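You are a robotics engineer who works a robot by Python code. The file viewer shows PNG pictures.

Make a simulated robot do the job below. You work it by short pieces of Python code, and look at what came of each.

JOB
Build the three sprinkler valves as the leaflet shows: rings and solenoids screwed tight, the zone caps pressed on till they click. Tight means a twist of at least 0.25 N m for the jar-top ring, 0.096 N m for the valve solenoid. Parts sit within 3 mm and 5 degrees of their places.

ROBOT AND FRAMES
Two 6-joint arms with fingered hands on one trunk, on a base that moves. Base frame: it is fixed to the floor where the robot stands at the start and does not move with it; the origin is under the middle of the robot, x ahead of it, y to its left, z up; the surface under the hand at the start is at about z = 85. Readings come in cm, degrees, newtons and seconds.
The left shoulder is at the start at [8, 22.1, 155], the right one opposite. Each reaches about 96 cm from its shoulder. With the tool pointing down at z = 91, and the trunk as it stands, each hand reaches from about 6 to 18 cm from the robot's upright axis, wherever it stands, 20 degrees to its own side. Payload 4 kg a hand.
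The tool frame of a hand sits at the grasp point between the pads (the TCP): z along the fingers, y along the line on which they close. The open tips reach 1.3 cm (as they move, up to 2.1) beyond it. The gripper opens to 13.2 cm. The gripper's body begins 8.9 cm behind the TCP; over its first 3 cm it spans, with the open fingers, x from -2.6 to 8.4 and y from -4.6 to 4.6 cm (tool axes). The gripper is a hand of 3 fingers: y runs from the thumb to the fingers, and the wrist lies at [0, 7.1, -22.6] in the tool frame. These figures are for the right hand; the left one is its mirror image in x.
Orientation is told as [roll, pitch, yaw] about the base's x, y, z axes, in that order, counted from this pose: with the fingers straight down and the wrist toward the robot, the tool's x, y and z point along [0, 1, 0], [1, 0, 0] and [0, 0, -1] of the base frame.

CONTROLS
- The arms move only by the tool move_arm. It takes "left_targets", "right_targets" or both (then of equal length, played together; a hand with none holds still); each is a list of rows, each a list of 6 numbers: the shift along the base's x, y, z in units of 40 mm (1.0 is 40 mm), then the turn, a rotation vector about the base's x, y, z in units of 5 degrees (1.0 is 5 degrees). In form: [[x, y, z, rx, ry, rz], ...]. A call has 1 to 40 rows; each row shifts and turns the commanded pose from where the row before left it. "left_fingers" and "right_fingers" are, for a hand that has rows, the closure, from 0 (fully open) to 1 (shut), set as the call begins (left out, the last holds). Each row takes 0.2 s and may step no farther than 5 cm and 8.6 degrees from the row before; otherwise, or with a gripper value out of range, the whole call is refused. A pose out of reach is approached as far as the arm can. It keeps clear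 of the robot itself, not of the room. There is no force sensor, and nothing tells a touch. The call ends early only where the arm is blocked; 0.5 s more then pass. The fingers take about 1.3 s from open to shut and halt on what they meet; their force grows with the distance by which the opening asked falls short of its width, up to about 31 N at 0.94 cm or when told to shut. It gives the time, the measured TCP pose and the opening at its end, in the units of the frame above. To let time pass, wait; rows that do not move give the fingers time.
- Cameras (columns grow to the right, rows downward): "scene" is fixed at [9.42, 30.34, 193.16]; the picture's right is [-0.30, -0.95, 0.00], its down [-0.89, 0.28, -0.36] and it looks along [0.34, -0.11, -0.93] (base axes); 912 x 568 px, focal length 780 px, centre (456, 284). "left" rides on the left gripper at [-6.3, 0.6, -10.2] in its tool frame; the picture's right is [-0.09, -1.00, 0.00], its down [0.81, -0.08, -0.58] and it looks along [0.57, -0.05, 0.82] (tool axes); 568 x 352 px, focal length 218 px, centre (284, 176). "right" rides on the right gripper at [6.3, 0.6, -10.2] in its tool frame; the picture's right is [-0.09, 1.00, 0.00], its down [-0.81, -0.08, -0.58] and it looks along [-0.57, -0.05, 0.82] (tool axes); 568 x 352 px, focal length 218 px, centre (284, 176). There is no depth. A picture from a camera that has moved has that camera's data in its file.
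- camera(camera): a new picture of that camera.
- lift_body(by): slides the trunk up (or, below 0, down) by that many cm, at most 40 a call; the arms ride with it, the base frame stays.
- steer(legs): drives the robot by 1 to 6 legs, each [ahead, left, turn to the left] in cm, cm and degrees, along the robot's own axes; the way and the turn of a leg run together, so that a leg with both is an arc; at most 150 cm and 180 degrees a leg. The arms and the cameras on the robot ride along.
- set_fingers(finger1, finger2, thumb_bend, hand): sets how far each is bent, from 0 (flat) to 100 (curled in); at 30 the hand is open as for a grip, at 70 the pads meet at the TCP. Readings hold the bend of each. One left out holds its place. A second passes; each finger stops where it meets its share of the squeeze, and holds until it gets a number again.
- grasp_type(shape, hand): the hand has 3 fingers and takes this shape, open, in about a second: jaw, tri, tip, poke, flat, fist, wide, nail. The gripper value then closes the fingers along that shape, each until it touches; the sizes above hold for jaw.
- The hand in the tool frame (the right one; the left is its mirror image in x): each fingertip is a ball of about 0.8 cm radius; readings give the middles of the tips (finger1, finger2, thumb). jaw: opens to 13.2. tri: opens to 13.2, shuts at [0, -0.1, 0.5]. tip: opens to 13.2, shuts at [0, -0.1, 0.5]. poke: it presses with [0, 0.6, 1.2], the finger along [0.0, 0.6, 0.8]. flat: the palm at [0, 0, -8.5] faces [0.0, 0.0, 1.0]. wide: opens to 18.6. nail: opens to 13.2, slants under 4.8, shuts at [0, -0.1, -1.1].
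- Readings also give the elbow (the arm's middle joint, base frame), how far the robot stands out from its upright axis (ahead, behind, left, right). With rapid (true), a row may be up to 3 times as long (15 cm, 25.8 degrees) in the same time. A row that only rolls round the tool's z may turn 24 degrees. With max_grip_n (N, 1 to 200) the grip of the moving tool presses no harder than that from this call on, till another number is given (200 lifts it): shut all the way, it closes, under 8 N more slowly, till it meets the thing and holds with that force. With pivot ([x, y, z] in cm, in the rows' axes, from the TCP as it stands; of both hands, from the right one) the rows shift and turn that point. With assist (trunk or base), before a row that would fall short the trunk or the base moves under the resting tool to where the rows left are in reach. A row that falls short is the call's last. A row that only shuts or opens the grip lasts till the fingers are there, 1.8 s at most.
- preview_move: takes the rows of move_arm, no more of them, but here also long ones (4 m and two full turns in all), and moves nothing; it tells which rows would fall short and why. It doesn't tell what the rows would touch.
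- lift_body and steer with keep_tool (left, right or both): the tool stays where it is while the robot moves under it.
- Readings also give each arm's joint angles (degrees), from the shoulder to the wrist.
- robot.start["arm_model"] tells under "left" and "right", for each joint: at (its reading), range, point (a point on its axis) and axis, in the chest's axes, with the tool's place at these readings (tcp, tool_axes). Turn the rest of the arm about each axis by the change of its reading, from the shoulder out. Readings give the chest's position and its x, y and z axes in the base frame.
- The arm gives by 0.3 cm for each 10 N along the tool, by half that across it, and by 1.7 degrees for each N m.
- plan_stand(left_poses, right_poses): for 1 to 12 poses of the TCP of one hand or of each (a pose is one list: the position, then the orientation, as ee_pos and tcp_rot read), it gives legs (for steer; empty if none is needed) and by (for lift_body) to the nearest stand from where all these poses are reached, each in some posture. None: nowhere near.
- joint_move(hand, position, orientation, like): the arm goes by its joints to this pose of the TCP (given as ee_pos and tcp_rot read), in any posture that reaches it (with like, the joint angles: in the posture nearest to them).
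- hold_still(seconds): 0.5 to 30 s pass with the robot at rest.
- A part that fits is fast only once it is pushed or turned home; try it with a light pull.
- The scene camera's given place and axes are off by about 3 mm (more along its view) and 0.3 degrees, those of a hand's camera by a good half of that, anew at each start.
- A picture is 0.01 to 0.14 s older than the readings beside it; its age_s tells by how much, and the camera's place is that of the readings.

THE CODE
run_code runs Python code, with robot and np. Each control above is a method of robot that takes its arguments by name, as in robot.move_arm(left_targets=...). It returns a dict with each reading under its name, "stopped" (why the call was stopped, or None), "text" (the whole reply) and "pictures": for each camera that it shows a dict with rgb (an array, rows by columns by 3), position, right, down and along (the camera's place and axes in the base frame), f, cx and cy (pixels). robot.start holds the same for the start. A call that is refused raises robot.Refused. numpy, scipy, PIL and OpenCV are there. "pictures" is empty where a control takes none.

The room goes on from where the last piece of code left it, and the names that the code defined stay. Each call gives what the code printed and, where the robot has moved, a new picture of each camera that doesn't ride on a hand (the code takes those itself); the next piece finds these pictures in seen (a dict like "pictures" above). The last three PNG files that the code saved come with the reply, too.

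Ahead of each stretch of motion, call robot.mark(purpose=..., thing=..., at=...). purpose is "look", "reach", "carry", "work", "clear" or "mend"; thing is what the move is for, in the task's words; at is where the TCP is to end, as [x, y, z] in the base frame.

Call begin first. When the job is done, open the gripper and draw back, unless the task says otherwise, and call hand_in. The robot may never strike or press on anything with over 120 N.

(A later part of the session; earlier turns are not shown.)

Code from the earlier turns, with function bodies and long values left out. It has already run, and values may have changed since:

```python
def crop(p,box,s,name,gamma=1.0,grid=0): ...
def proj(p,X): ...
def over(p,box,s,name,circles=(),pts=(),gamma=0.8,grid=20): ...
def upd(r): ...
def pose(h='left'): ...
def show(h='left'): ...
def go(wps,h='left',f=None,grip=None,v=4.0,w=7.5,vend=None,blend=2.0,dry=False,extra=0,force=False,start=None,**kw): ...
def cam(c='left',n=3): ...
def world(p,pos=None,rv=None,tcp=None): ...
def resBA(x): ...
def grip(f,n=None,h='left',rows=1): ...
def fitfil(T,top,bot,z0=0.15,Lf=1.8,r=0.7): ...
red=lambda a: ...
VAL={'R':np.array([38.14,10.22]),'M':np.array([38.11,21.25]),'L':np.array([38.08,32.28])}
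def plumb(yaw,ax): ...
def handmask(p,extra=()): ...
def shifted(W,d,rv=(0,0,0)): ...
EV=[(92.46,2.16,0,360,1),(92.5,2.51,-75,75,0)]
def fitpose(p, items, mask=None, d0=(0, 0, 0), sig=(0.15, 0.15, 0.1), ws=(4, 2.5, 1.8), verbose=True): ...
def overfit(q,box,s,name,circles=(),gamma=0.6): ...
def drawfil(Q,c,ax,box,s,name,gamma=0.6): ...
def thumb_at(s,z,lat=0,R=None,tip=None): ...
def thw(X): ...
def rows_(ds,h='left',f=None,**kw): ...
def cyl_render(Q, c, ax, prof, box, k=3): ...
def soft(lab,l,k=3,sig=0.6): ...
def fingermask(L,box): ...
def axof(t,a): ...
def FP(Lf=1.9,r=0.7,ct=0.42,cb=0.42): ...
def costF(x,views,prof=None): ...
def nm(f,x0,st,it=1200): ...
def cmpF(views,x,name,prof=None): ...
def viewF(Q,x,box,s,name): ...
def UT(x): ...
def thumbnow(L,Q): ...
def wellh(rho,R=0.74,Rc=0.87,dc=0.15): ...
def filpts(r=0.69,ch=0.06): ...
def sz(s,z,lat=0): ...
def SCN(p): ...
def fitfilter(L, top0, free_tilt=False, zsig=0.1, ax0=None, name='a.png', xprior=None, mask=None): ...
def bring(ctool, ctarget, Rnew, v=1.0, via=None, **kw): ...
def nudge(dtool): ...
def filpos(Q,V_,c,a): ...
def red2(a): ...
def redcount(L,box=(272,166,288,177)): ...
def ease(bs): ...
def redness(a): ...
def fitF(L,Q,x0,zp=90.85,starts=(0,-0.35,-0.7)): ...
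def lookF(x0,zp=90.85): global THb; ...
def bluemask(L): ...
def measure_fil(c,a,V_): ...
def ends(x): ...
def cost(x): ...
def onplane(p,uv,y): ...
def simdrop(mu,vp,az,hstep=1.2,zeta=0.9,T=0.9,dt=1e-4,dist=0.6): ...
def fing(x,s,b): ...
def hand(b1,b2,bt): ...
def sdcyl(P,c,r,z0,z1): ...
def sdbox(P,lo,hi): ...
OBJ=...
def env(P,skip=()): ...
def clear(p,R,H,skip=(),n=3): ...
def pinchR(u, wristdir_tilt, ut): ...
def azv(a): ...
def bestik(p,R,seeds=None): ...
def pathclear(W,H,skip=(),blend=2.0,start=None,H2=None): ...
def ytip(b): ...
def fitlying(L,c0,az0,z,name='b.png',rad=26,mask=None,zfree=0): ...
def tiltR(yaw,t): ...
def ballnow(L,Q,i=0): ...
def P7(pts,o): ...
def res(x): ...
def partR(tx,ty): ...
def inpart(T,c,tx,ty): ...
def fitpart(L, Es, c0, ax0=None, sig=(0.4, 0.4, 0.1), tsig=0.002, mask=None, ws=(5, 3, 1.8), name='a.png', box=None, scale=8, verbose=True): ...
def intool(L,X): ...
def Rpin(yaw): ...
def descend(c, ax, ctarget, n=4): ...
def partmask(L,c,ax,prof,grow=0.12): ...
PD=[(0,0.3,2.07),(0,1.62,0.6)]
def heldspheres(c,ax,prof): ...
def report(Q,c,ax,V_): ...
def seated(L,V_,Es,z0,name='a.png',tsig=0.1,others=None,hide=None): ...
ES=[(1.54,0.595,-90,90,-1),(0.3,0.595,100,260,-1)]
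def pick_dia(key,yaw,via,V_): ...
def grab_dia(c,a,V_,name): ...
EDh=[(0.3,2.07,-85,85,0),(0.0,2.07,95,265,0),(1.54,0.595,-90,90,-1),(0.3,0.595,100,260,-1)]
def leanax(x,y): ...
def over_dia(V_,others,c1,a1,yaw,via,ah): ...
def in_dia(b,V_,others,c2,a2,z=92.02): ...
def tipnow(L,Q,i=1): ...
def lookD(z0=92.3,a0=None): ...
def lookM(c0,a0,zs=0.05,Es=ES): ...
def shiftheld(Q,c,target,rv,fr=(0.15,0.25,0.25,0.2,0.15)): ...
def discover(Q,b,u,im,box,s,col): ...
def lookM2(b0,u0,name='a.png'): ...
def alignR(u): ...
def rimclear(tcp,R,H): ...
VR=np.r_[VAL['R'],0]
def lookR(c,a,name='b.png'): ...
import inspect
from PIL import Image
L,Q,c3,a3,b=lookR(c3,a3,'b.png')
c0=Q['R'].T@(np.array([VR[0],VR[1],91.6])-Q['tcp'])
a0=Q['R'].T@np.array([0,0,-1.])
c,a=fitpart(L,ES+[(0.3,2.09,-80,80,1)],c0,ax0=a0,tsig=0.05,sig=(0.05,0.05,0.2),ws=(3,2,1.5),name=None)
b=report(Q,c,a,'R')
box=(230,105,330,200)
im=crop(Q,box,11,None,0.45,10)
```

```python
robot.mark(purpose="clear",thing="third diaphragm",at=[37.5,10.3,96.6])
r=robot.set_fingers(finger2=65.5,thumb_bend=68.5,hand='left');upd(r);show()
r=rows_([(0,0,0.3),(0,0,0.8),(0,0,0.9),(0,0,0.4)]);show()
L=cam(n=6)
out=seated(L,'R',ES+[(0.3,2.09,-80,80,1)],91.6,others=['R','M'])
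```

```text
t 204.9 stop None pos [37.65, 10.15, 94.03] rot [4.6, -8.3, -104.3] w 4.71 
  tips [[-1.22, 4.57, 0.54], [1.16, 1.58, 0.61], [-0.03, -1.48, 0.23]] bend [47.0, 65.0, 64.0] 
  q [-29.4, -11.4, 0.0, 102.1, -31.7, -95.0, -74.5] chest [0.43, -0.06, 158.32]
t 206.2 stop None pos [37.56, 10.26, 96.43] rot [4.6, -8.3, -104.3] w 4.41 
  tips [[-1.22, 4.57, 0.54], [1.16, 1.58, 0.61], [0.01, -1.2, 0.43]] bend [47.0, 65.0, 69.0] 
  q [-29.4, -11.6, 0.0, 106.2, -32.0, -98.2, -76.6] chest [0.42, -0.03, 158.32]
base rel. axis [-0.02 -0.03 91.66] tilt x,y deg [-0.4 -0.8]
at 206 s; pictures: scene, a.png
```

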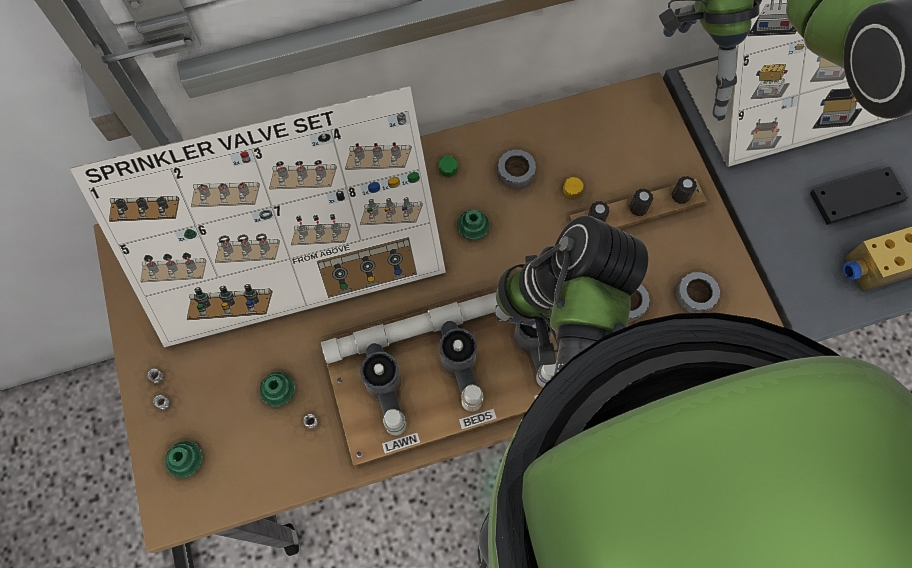

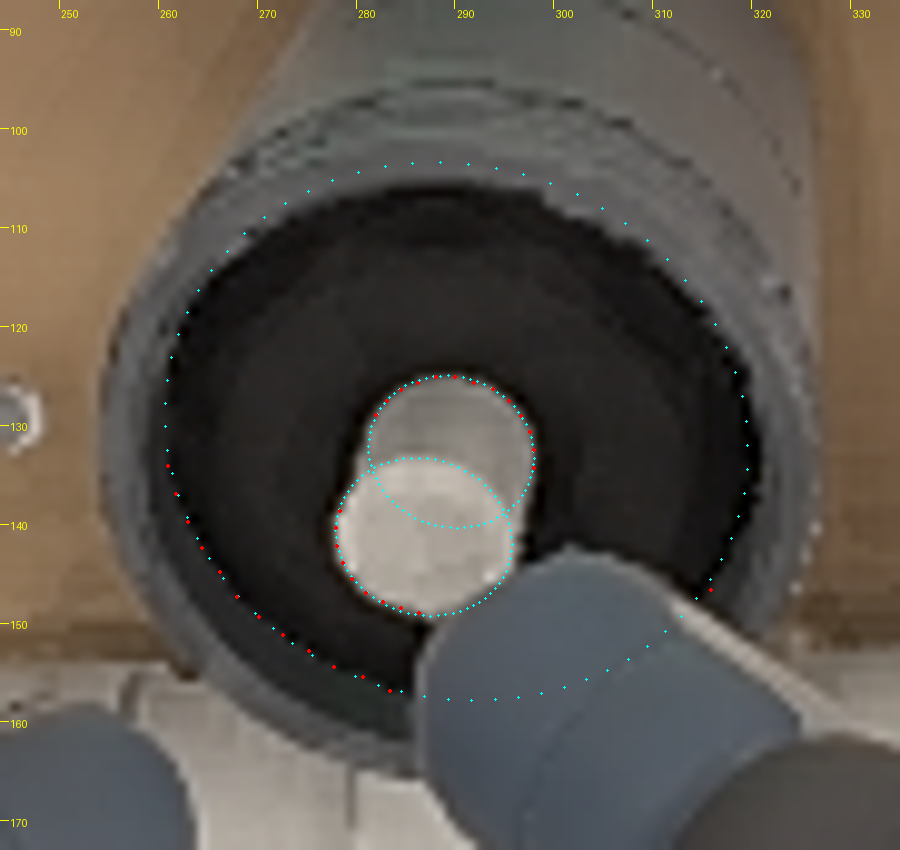

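```python
OBJ['vR']=(OBJ['vR'][0],[(2.6,92.5),(0.6,93.3)])
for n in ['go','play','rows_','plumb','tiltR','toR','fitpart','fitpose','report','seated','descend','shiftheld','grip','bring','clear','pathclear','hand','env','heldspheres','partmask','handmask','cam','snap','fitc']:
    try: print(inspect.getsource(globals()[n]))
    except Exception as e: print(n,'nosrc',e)
print(EV,PD)
```

```text
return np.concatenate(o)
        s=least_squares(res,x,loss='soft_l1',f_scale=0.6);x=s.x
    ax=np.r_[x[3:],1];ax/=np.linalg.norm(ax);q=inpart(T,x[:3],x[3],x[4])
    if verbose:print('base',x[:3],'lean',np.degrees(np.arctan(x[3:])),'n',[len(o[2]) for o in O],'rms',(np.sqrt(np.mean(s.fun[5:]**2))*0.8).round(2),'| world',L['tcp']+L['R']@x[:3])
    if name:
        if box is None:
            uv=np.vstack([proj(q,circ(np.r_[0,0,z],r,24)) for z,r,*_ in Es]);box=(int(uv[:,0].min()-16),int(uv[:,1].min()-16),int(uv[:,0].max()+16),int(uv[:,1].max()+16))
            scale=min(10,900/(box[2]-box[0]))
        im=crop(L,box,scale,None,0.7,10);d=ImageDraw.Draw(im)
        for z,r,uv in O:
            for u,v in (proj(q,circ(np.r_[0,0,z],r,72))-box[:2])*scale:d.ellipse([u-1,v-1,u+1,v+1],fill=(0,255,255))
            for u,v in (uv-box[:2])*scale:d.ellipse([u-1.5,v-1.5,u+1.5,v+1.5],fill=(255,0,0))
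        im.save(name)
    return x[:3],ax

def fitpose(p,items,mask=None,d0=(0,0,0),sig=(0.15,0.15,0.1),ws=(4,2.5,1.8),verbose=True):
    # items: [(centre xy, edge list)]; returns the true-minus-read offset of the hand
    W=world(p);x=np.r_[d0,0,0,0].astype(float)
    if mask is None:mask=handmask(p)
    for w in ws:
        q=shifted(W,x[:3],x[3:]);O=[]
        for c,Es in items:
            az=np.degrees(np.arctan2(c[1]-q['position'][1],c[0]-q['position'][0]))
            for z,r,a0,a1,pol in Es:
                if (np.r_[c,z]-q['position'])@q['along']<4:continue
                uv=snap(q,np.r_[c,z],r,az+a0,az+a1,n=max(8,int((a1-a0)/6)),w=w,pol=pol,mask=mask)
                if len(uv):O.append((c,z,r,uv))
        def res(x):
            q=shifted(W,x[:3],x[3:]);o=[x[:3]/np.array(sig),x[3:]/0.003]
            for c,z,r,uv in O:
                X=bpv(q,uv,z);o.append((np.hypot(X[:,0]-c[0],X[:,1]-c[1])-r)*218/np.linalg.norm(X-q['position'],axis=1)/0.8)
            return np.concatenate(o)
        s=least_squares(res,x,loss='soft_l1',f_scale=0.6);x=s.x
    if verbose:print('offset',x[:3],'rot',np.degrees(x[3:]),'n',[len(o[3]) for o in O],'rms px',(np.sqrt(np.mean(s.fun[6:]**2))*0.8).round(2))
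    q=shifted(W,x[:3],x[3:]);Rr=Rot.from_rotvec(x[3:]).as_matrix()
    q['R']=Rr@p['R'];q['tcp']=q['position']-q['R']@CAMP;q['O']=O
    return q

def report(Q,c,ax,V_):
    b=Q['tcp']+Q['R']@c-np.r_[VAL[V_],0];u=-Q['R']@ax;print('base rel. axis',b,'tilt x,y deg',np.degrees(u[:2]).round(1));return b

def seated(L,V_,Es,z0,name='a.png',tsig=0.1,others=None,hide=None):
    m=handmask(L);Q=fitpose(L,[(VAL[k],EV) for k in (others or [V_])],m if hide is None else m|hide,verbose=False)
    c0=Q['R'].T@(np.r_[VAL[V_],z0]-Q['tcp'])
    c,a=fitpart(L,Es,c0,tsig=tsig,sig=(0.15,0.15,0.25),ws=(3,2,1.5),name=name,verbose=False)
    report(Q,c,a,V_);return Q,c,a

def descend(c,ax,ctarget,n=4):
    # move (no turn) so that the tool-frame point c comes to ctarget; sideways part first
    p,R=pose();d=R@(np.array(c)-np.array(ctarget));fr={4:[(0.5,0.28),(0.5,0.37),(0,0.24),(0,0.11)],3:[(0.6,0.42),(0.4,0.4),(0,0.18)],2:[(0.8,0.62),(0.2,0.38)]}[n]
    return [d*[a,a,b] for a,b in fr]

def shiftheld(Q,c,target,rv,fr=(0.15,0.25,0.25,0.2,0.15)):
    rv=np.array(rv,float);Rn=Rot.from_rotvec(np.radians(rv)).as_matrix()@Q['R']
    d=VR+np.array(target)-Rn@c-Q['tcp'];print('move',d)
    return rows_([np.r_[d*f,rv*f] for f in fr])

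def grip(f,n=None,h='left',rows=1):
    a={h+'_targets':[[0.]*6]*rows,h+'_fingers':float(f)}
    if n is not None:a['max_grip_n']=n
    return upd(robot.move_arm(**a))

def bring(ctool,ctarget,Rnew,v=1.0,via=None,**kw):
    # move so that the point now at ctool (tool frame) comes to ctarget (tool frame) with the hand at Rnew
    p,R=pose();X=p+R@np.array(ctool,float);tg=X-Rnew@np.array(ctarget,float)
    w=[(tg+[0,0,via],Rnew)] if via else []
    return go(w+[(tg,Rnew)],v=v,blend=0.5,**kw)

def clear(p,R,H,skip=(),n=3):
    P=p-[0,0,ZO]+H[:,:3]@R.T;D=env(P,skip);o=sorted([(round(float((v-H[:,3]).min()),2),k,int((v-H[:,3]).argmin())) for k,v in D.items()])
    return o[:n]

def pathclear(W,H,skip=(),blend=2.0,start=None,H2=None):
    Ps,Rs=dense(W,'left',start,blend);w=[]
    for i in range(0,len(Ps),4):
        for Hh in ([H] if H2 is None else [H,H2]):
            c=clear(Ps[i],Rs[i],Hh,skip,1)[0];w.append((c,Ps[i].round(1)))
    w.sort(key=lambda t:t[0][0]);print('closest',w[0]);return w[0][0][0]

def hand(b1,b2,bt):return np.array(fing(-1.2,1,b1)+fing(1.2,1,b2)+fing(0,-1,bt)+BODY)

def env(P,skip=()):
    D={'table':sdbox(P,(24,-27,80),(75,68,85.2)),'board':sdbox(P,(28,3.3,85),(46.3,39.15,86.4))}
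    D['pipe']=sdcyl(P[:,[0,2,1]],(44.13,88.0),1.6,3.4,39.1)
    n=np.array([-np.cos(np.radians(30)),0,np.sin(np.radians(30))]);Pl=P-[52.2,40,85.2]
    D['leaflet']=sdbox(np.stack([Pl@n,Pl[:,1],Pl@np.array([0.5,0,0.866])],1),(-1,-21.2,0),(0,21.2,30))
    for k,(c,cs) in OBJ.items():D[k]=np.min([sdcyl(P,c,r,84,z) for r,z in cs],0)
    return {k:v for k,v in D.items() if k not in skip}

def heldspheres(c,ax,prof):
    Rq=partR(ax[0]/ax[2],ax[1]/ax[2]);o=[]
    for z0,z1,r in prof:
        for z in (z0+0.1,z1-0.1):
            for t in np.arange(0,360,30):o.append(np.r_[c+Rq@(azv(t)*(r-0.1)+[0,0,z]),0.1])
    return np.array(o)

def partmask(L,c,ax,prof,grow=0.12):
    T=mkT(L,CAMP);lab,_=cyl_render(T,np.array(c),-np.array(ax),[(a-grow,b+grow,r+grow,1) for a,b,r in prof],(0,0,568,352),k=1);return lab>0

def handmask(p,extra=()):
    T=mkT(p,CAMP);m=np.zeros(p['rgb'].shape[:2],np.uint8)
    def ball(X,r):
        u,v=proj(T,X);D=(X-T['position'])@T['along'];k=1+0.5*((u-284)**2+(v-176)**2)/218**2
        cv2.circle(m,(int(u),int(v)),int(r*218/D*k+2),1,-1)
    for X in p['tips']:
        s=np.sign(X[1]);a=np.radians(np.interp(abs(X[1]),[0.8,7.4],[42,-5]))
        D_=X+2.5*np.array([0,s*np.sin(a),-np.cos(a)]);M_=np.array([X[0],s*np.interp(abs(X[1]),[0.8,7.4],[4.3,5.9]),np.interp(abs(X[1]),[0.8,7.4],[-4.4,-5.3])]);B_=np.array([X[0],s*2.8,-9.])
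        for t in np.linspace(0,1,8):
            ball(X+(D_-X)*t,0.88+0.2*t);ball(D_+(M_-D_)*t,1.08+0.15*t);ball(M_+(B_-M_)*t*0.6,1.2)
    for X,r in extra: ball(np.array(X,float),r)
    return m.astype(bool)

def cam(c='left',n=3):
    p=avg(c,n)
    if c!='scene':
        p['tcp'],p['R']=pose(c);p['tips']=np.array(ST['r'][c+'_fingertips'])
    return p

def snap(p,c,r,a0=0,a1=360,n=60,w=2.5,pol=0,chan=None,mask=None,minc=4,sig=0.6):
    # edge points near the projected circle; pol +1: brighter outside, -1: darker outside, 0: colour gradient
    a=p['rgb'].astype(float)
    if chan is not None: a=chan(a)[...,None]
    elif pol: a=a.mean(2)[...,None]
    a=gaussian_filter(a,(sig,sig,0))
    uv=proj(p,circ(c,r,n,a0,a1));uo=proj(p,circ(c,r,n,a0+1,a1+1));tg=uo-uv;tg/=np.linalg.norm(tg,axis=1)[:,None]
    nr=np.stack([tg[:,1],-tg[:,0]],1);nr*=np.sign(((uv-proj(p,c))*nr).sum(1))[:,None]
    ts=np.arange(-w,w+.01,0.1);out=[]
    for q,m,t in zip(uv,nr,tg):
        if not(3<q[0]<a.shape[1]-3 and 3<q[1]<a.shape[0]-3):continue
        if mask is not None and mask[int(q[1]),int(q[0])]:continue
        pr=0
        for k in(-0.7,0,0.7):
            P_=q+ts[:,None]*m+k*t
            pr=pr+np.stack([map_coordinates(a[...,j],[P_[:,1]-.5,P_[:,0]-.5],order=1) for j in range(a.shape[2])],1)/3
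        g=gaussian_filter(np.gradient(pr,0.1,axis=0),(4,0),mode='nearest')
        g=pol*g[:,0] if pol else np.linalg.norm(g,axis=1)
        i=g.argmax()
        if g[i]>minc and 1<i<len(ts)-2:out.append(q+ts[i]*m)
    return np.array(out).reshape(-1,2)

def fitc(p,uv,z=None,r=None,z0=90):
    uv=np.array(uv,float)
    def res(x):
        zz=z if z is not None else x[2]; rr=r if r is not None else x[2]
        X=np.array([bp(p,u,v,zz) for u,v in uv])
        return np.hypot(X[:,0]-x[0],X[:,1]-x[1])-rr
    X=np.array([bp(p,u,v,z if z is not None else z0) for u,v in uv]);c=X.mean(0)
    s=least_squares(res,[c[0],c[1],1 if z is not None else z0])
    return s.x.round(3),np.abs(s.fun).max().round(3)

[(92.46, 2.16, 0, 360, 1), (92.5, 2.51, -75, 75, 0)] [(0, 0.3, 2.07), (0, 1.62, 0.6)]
at 206 s; pictures: none, as the robot has not moved
```

```python
S=cam('scene',8)
crop(S,(130,355,340,490),5,'a.png',0.8,20)
crop(S,(130,100,450,330),3.5,'b.png',0.9,0)
```

```text
at 206 s; pictures: a.png, b.png
```

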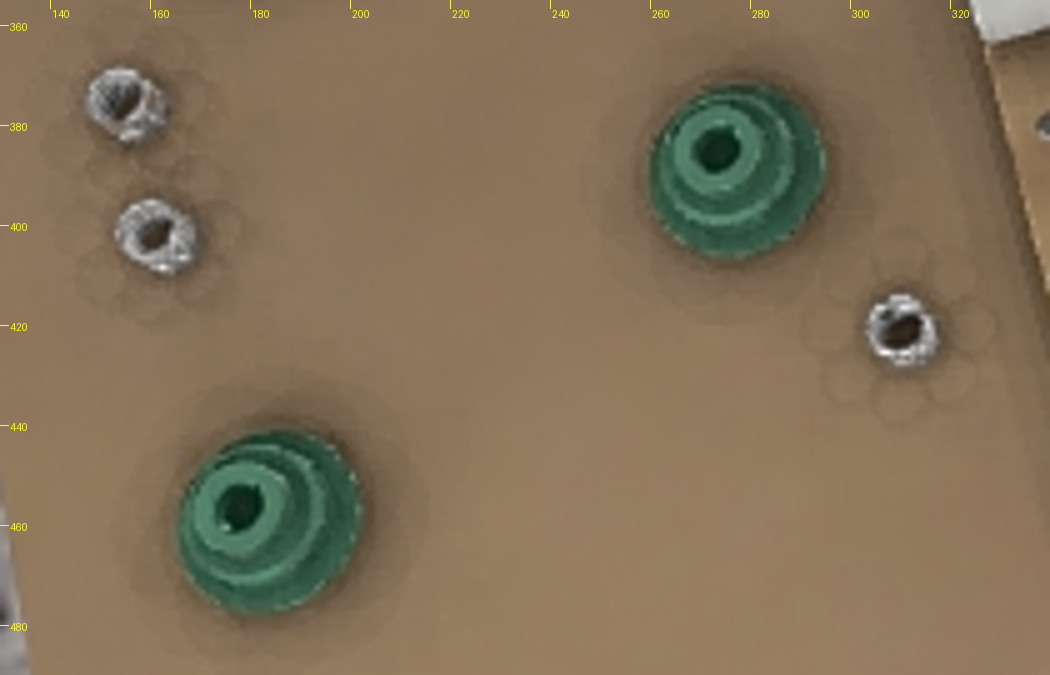

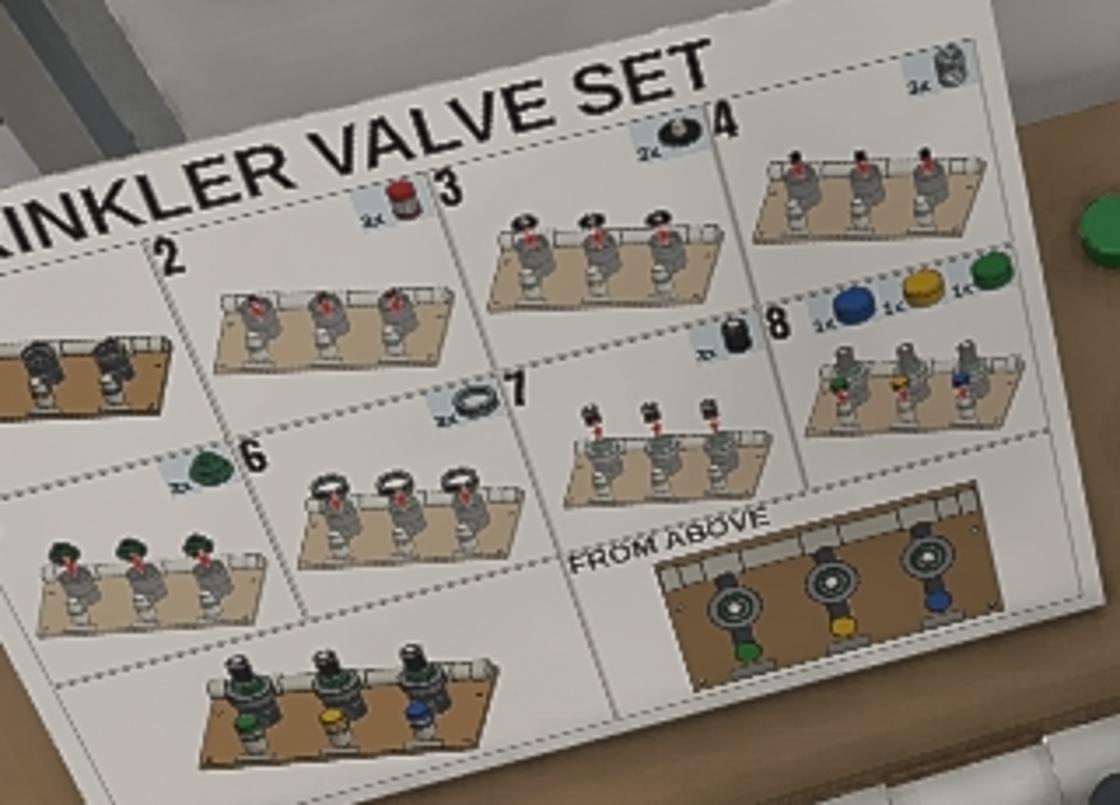

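```python
Rs_=tiltR(-100,2.7)
SP=[np.array([35.63,43.19]),np.array([44.37,62.32]),np.array([48.33,62.5])]
def tcpfor(X,R,c): return np.array(X,float)-R@np.array(c,float)
CS=np.array([0,0.21,0.49])
tg=tcpfor([*SP[0],86.7],Rs_,CS);print(tg)
H=hand(60,60,60)
print(clear(tg,Rs_,H,skip=('spr3',),n=5), clear(tg,Rs_,hand(67,67,67),skip=('spr3',),n=5))
W=[([37,20,97.0],Rs_),([36,40,96.5],Rs_),(tg+[0,0,3.2],Rs_)]
pathclear(W,H,blend=3)
go(W,dry=True,blend=3,vend=1.0)
```

```text
[35.67 43.42 87.18]
[(0.18, 'table', 43), (0.73, 'board', 16), (2.38, 'bon1', 31), (3.02, 'vL', 23), (4.95, 'spL', 8)] [(0.22, 'table', 43), (1.52, 'board', 18), (2.67, 'bon1', 33), (3.27, 'vL', 23), (5.19, 'spL', 8)]
closest ((1.67, 'vL', 44), array([36.5, 29.8, 96.8]))
[37.49 11.54 96.5 ] [   3.97   -7.59 -103.71] [-27. -12. 106. -33. -98. -78.] 0.0
[37.34 14.01 96.65] [   2.77   -6.18 -102.58] [-24. -13. 107. -34. -98. -81.] 0.0
[37.14 17.62 96.86] [   1.08   -4.1  -101.01] [-19. -13. 108. -36. -98. -85.] 0.0
[36.93 21.46 96.95] [   0.    -2.7 -100. ] [-13. -15. 109. -37. -95. -90.] 0.0
[36.73 25.31 96.87] [   0.    -2.7 -100. ] [ -5. -16. 110. -37. -90. -96.] 0.0
[36.54 29.16 96.77] [   0.    -2.7 -100. ] [   3.  -16.  110.  -36.  -85. -102.] 0.0
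[36.35 33.01 96.67] [   0.    -2.7 -100. ] [  10.  -16.  109.  -35.  -81. -109.] 0.0
[36.16 36.85 96.58] [   0.    -2.7 -100. ] [  18.  -15.  108.  -33.  -76. -115.] 0.0
[35.97 40.11 95.51] [   0.    -2.7 -100. ] [  24.  -13.  105.  -32.  -72. -120.] 0.0
[35.83 41.77 93.32] [   0.    -2.7 -100. ] [  27.  -12.  100.  -32.  -67. -120.] 0.0
[35.73 42.77 91.54] [   0.    -2.7 -100. ] [  29.  -11.   96.  -32.  -64. -120.] 0.0
[35.67 43.42 90.38] [   0.    -2.7 -100. ] [  30.  -10.   94.  -32.  -62. -120.] 0.0
check (np.float64(16.8), np.float64(0.0), array([  30.,  -10.,   94.,  -32.,  -62., -120.])) 12 rows
every row is in reach
left fingertips at the last pose, as now bent (base frame): [[33.8, 39.1, 90.1], [36.6, 41.6, 89.8], [36.0, 44.6, 89.9]]
at 206 s; pictures: scene
```

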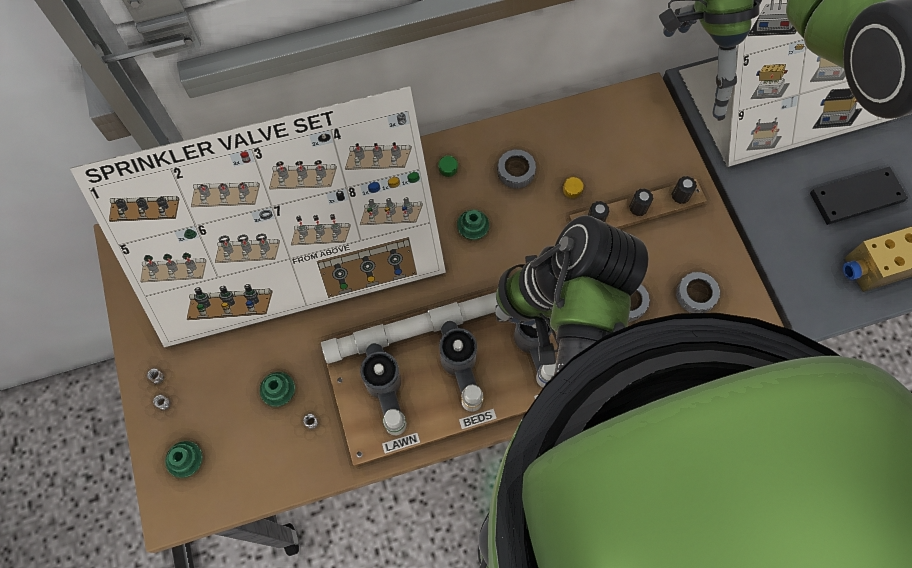

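```python
robot.mark(purpose="reach",thing="first spring",at=[float(x) for x in tg])
W=[([37,20,97.0],Rs_),([36,40,96.5],Rs_),(tg+[0,0,2.8],Rs_)]
go(W,f=0.75,grip=6,blend=3,vend=1.0);show()
L=cam(n=6)
Image.fromarray(np.clip(L['rgb'],0,255).astype(np.uint8)).resize((1136,704)).save('a.png')
Wd=world(L);X=np.r_[SP[0],85.1]
u,v=proj(Wd,X+[0,0,1]);box=(int(u-40),int(v-40),int(u+40),int(v+40))
over(Wd,box,11,'b.png',circles=[(X,0.88),(X+[0,0,1.95],0.88)],grid=10)
```

```text
t 209.0 stop None pos [35.85, 43.36, 90.02] rot [0.2, -2.8, -100.3] w 3.13 
  tips [[-1.31, 2.51, 0.48], [1.22, 2.45, 0.58], [0.03, -2.55, 0.37]] bend [60.0, 60.0, 61.0] 
  q [30.3, -10.4, 0.0, 93.9, -31.3, -61.0, -120.5] chest [0.47, 0.2, 158.3]
at 209 s; pictures: scene, a.png, b.png
```

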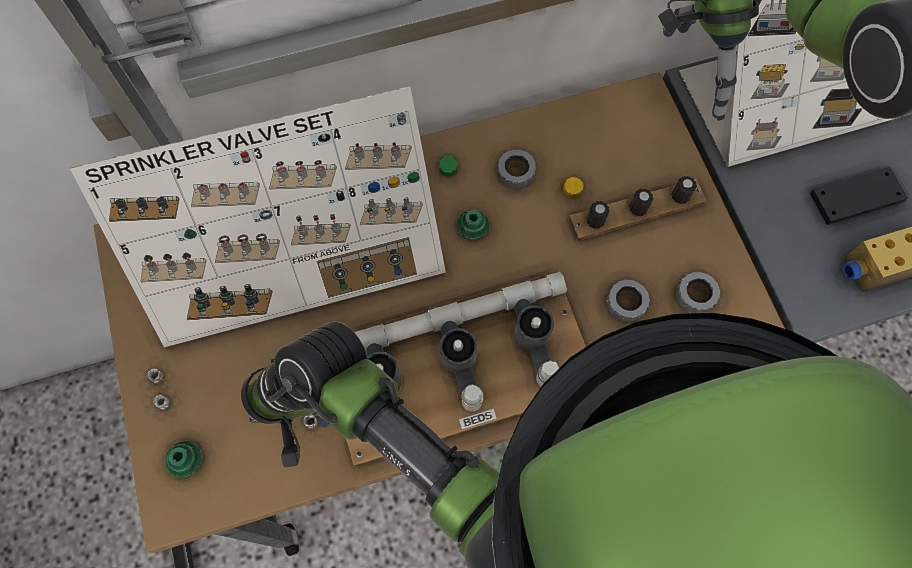

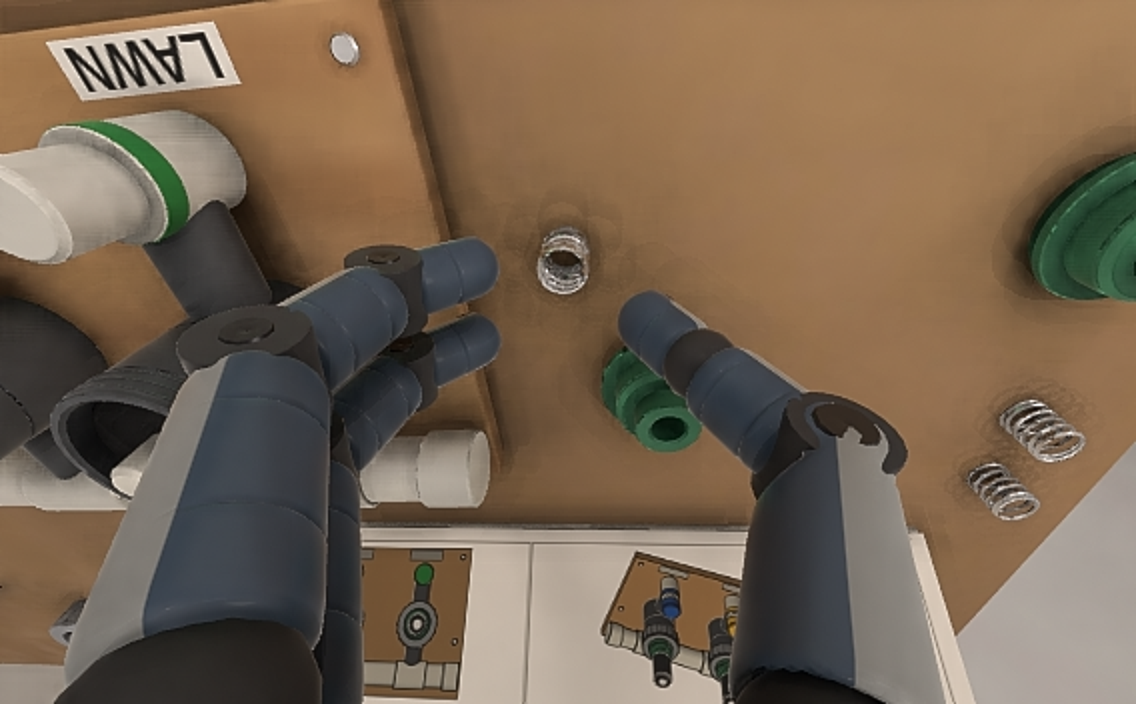

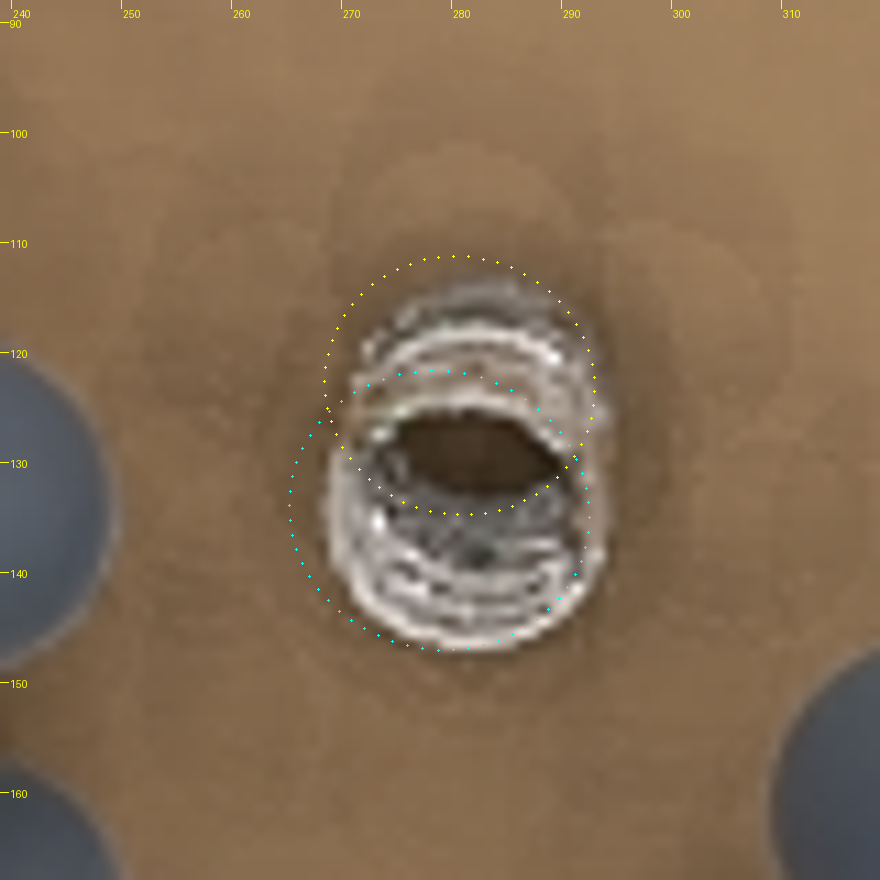

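```python
from scipy.optimize import least_squares
def greyness(a):
    a=a.astype(float);return (a[...,2]+8)/(a[...,0]+8)
g=greyness(L['rgb'])
box=(255,105,305,155)
Image.fromarray(np.clip((g[box[1]:box[3],box[0]:box[2]]-0.45)*500,0,255).astype(np.uint8)).resize((800,800),Image.BICUBIC).save('a.png')
for r_,h_ in [(0.83,1.9)]:
    X=np.array([35.73,43.31,85.1])
    over(Wd,box,16,'b.png',circles=[(X+[0,0,0.08],r_),(X+[0,0,h_-0.08],r_)],grid=10)
cs=[]
for s in SP[1:]:
    cs+=[(np.r_[s,85.18],0.83),(np.r_[s,86.92],0.83)]
over(Wd,(470,190,555,270),11,'c.png',circles=cs,grid=10)
```

```text
at 209 s; pictures: a.png, b.png, c.png
```

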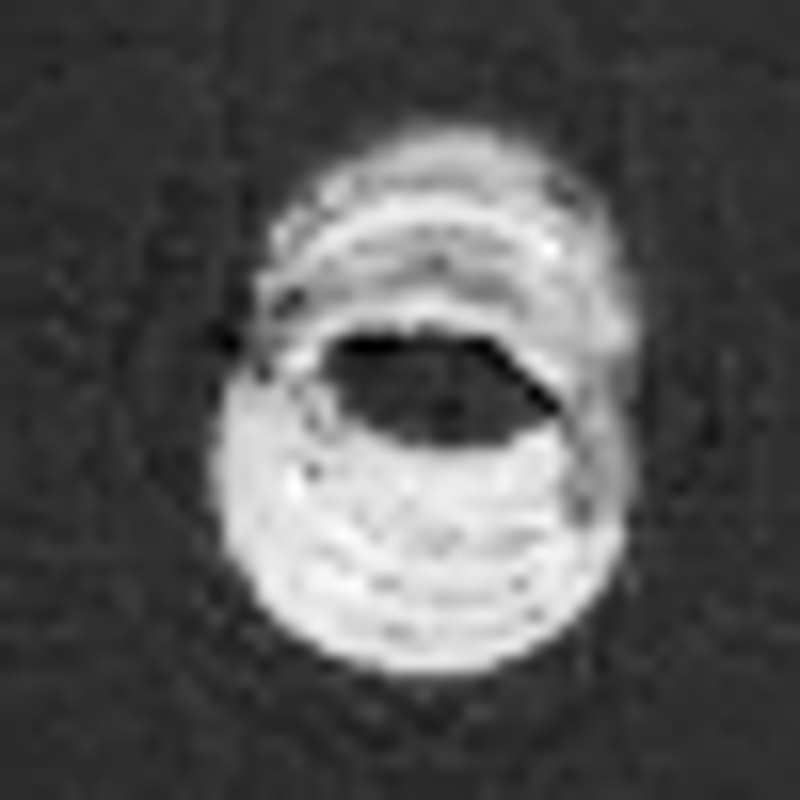

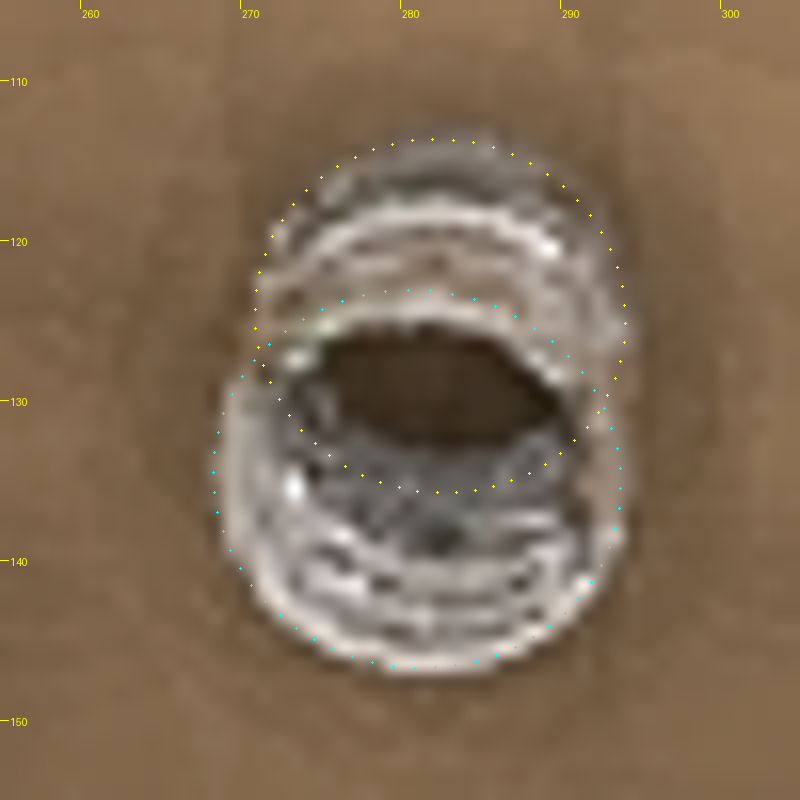

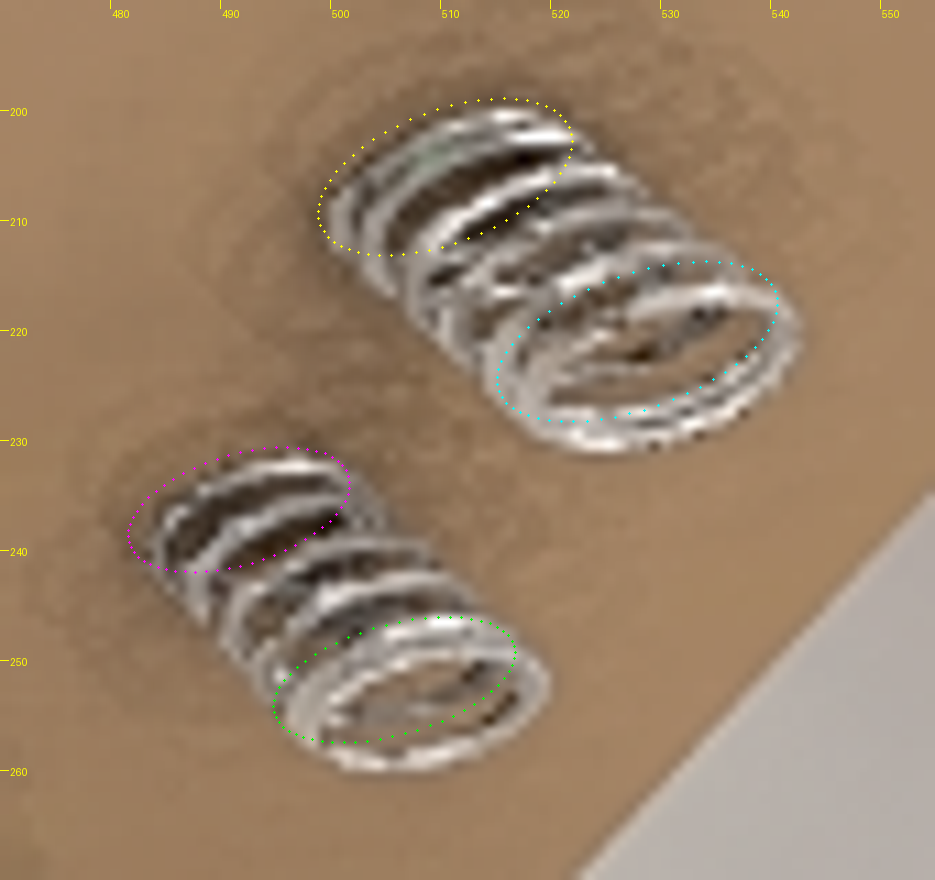

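```python
p,R=pose();CS=np.array([-0.02,0.22,0.49])
tg=tcpfor([35.73,43.31,86.66],R,CS);d=tg-p;print(d)
rows_([d*[a,a,b] for a,b in [(0.5,0.28),(0.5,0.37),(0,0.24),(0,0.11)]]);show()
L=cam(n=4)
ESP=[(1.87,0.84,-100,100,0),(0.08,0.84,110,250,0)]
c0=L['R'].T@(np.array([35.73,43.31,85.1])-L['tcp']);print(c0)
c,a=fitpart(L,ESP,c0,sig=(0.2,0.2,0.05),ws=(2.5,1.5),name='a.png')
```

```text
[-0.06  0.19 -2.88]
t 210.3 stop None pos [35.6, 43.55, 87.16] rot [0.2, -2.7, -100.3] w 3.13 
  tips [[-1.31, 2.51, 0.48], [1.22, 2.45, 0.58], [0.03, -2.55, 0.37]] bend [60.0, 60.0, 61.0] 
  q [30.7, -9.1, 0.0, 87.7, -32.9, -56.5, -117.8] chest [0.46, 0.18, 158.3]
[0.16 0.12 2.07]
base [0.02 0.16 2.06] lean [-0.2  -2.71] n [16, 11] rms 0.31 | world [35.58 43.3  85.11]
at 210 s; pictures: scene, a.png
```

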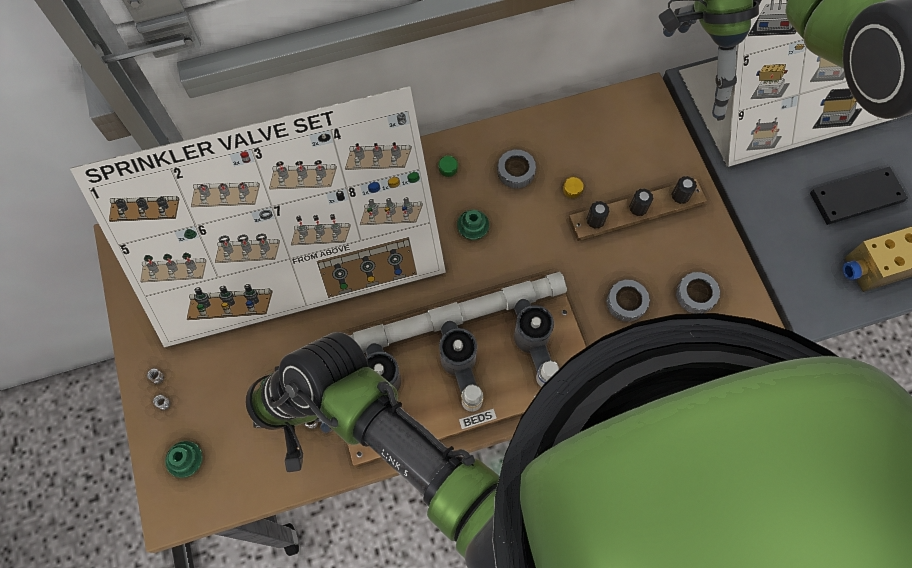

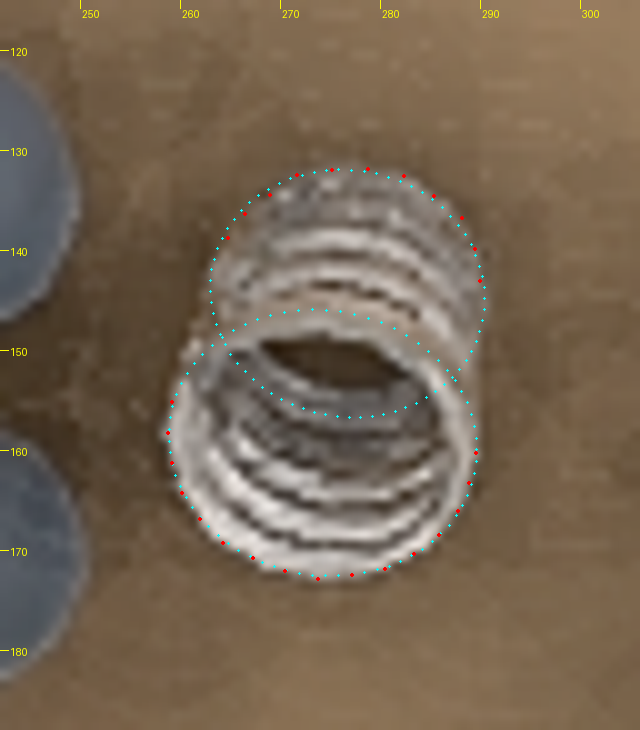

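```python
grip(0.97,6);show()
L=cam(n=6)
c,a=fitpart(L,ESP,c,ax0=a,sig=(0.2,0.2,0.05),tsig=0.05,ws=(2.5,1.5),name='a.png')
```

```text
t 211.7 stop None pos [35.58, 43.54, 87.14] rot [0.2, -2.7, -100.3] w 0.8 
  tips [[-1.21, 1.5, 0.47], [1.26, 0.89, 0.42], [0.01, -1.11, 0.32]] bend [66.0, 70.0, 68.0] 
  q [30.7, -9.2, 0.0, 87.7, -32.9, -56.5, -117.8] chest [0.46, 0.19, 158.3]
base [-0.11  0.2   2.06] lean [-0.02 -2.94] n [3, 8] rms 0.12 | world [35.42 43.26 85.09]
at 212 s; pictures: scene, a.png
```

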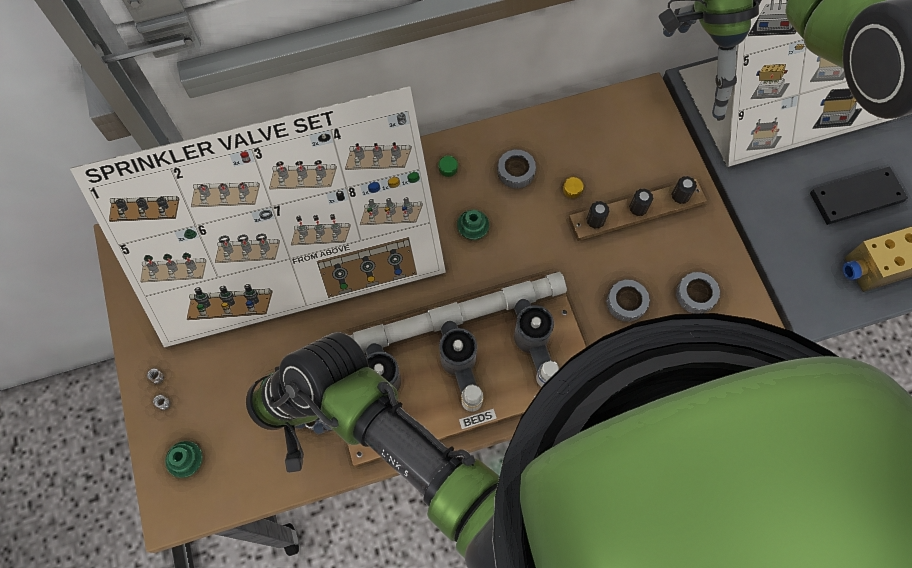

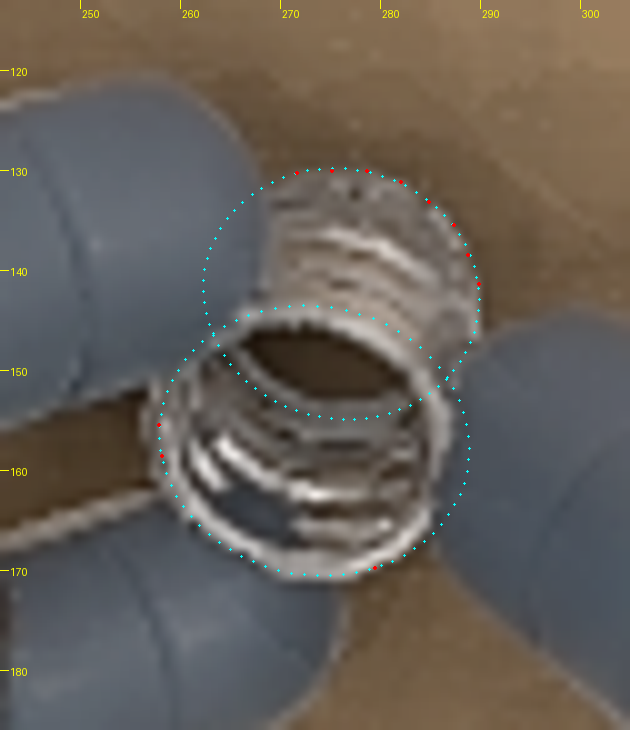

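```python
OBJ.pop('spr3')
VK='L';VR=np.r_[VAL[VK],0]
p,R=pose()
tg=tcpfor([*VAL['L'],93.95+0.13],R,c);print(tg)
robot.mark(purpose="carry",thing="first spring onto the left valve's stem",at=[float(x) for x in tg-[0,0,1.5]])
PS=[(0,1.95,0.84)]
W=[(p+[0,0,3],R),([36.2,41.0,96.3],R),(tg+[0,0,0.5],R),(tg,R)]
H=np.vstack([hand(66,70,68),heldspheres(c,a,PS)])
pathclear(W,H,skip=('table',),blend=2)
go(W,v=3.0,vend=0.6,blend=2);show()
L=cam(n=6)
Image.fromarray(np.clip(L['rgb'],0,255).astype(np.uint8)).resize((1136,704)).save('b.png')
c1,a1=fitpart(L,ESP,c,ax0=a,sig=(0.2,0.2,0.05),tsig=0.05,ws=(2.5,1.5),name='a.png',box=(235,95,325,185),scale=11)
```

```text
[38.24 32.56 96.13]
closest ((0.76, 'vL', 76), array([38.2, 32.6, 96.2]))
t 213.9 stop None pos [38.38, 32.49, 96.08] rot [0.2, -2.7, -100.3] w 0.76 
  tips [[-1.3, 1.41, 0.46], [1.27, 0.93, 0.48], [-0.05, -1.1, 0.49]] bend [66.0, 69.0, 68.0] 
  q [9.0, -13.6, 0.0, 106.9, -35.3, -80.9, -107.3] chest [0.45, 0.16, 158.3]
base [-0.13  0.18  2.07] lean [ 2.86 -4.03] n [3, 6] rms 0.5 | world [38.21 32.24 94.02]
at 214 s; pictures: scene, b.png, a.png
```

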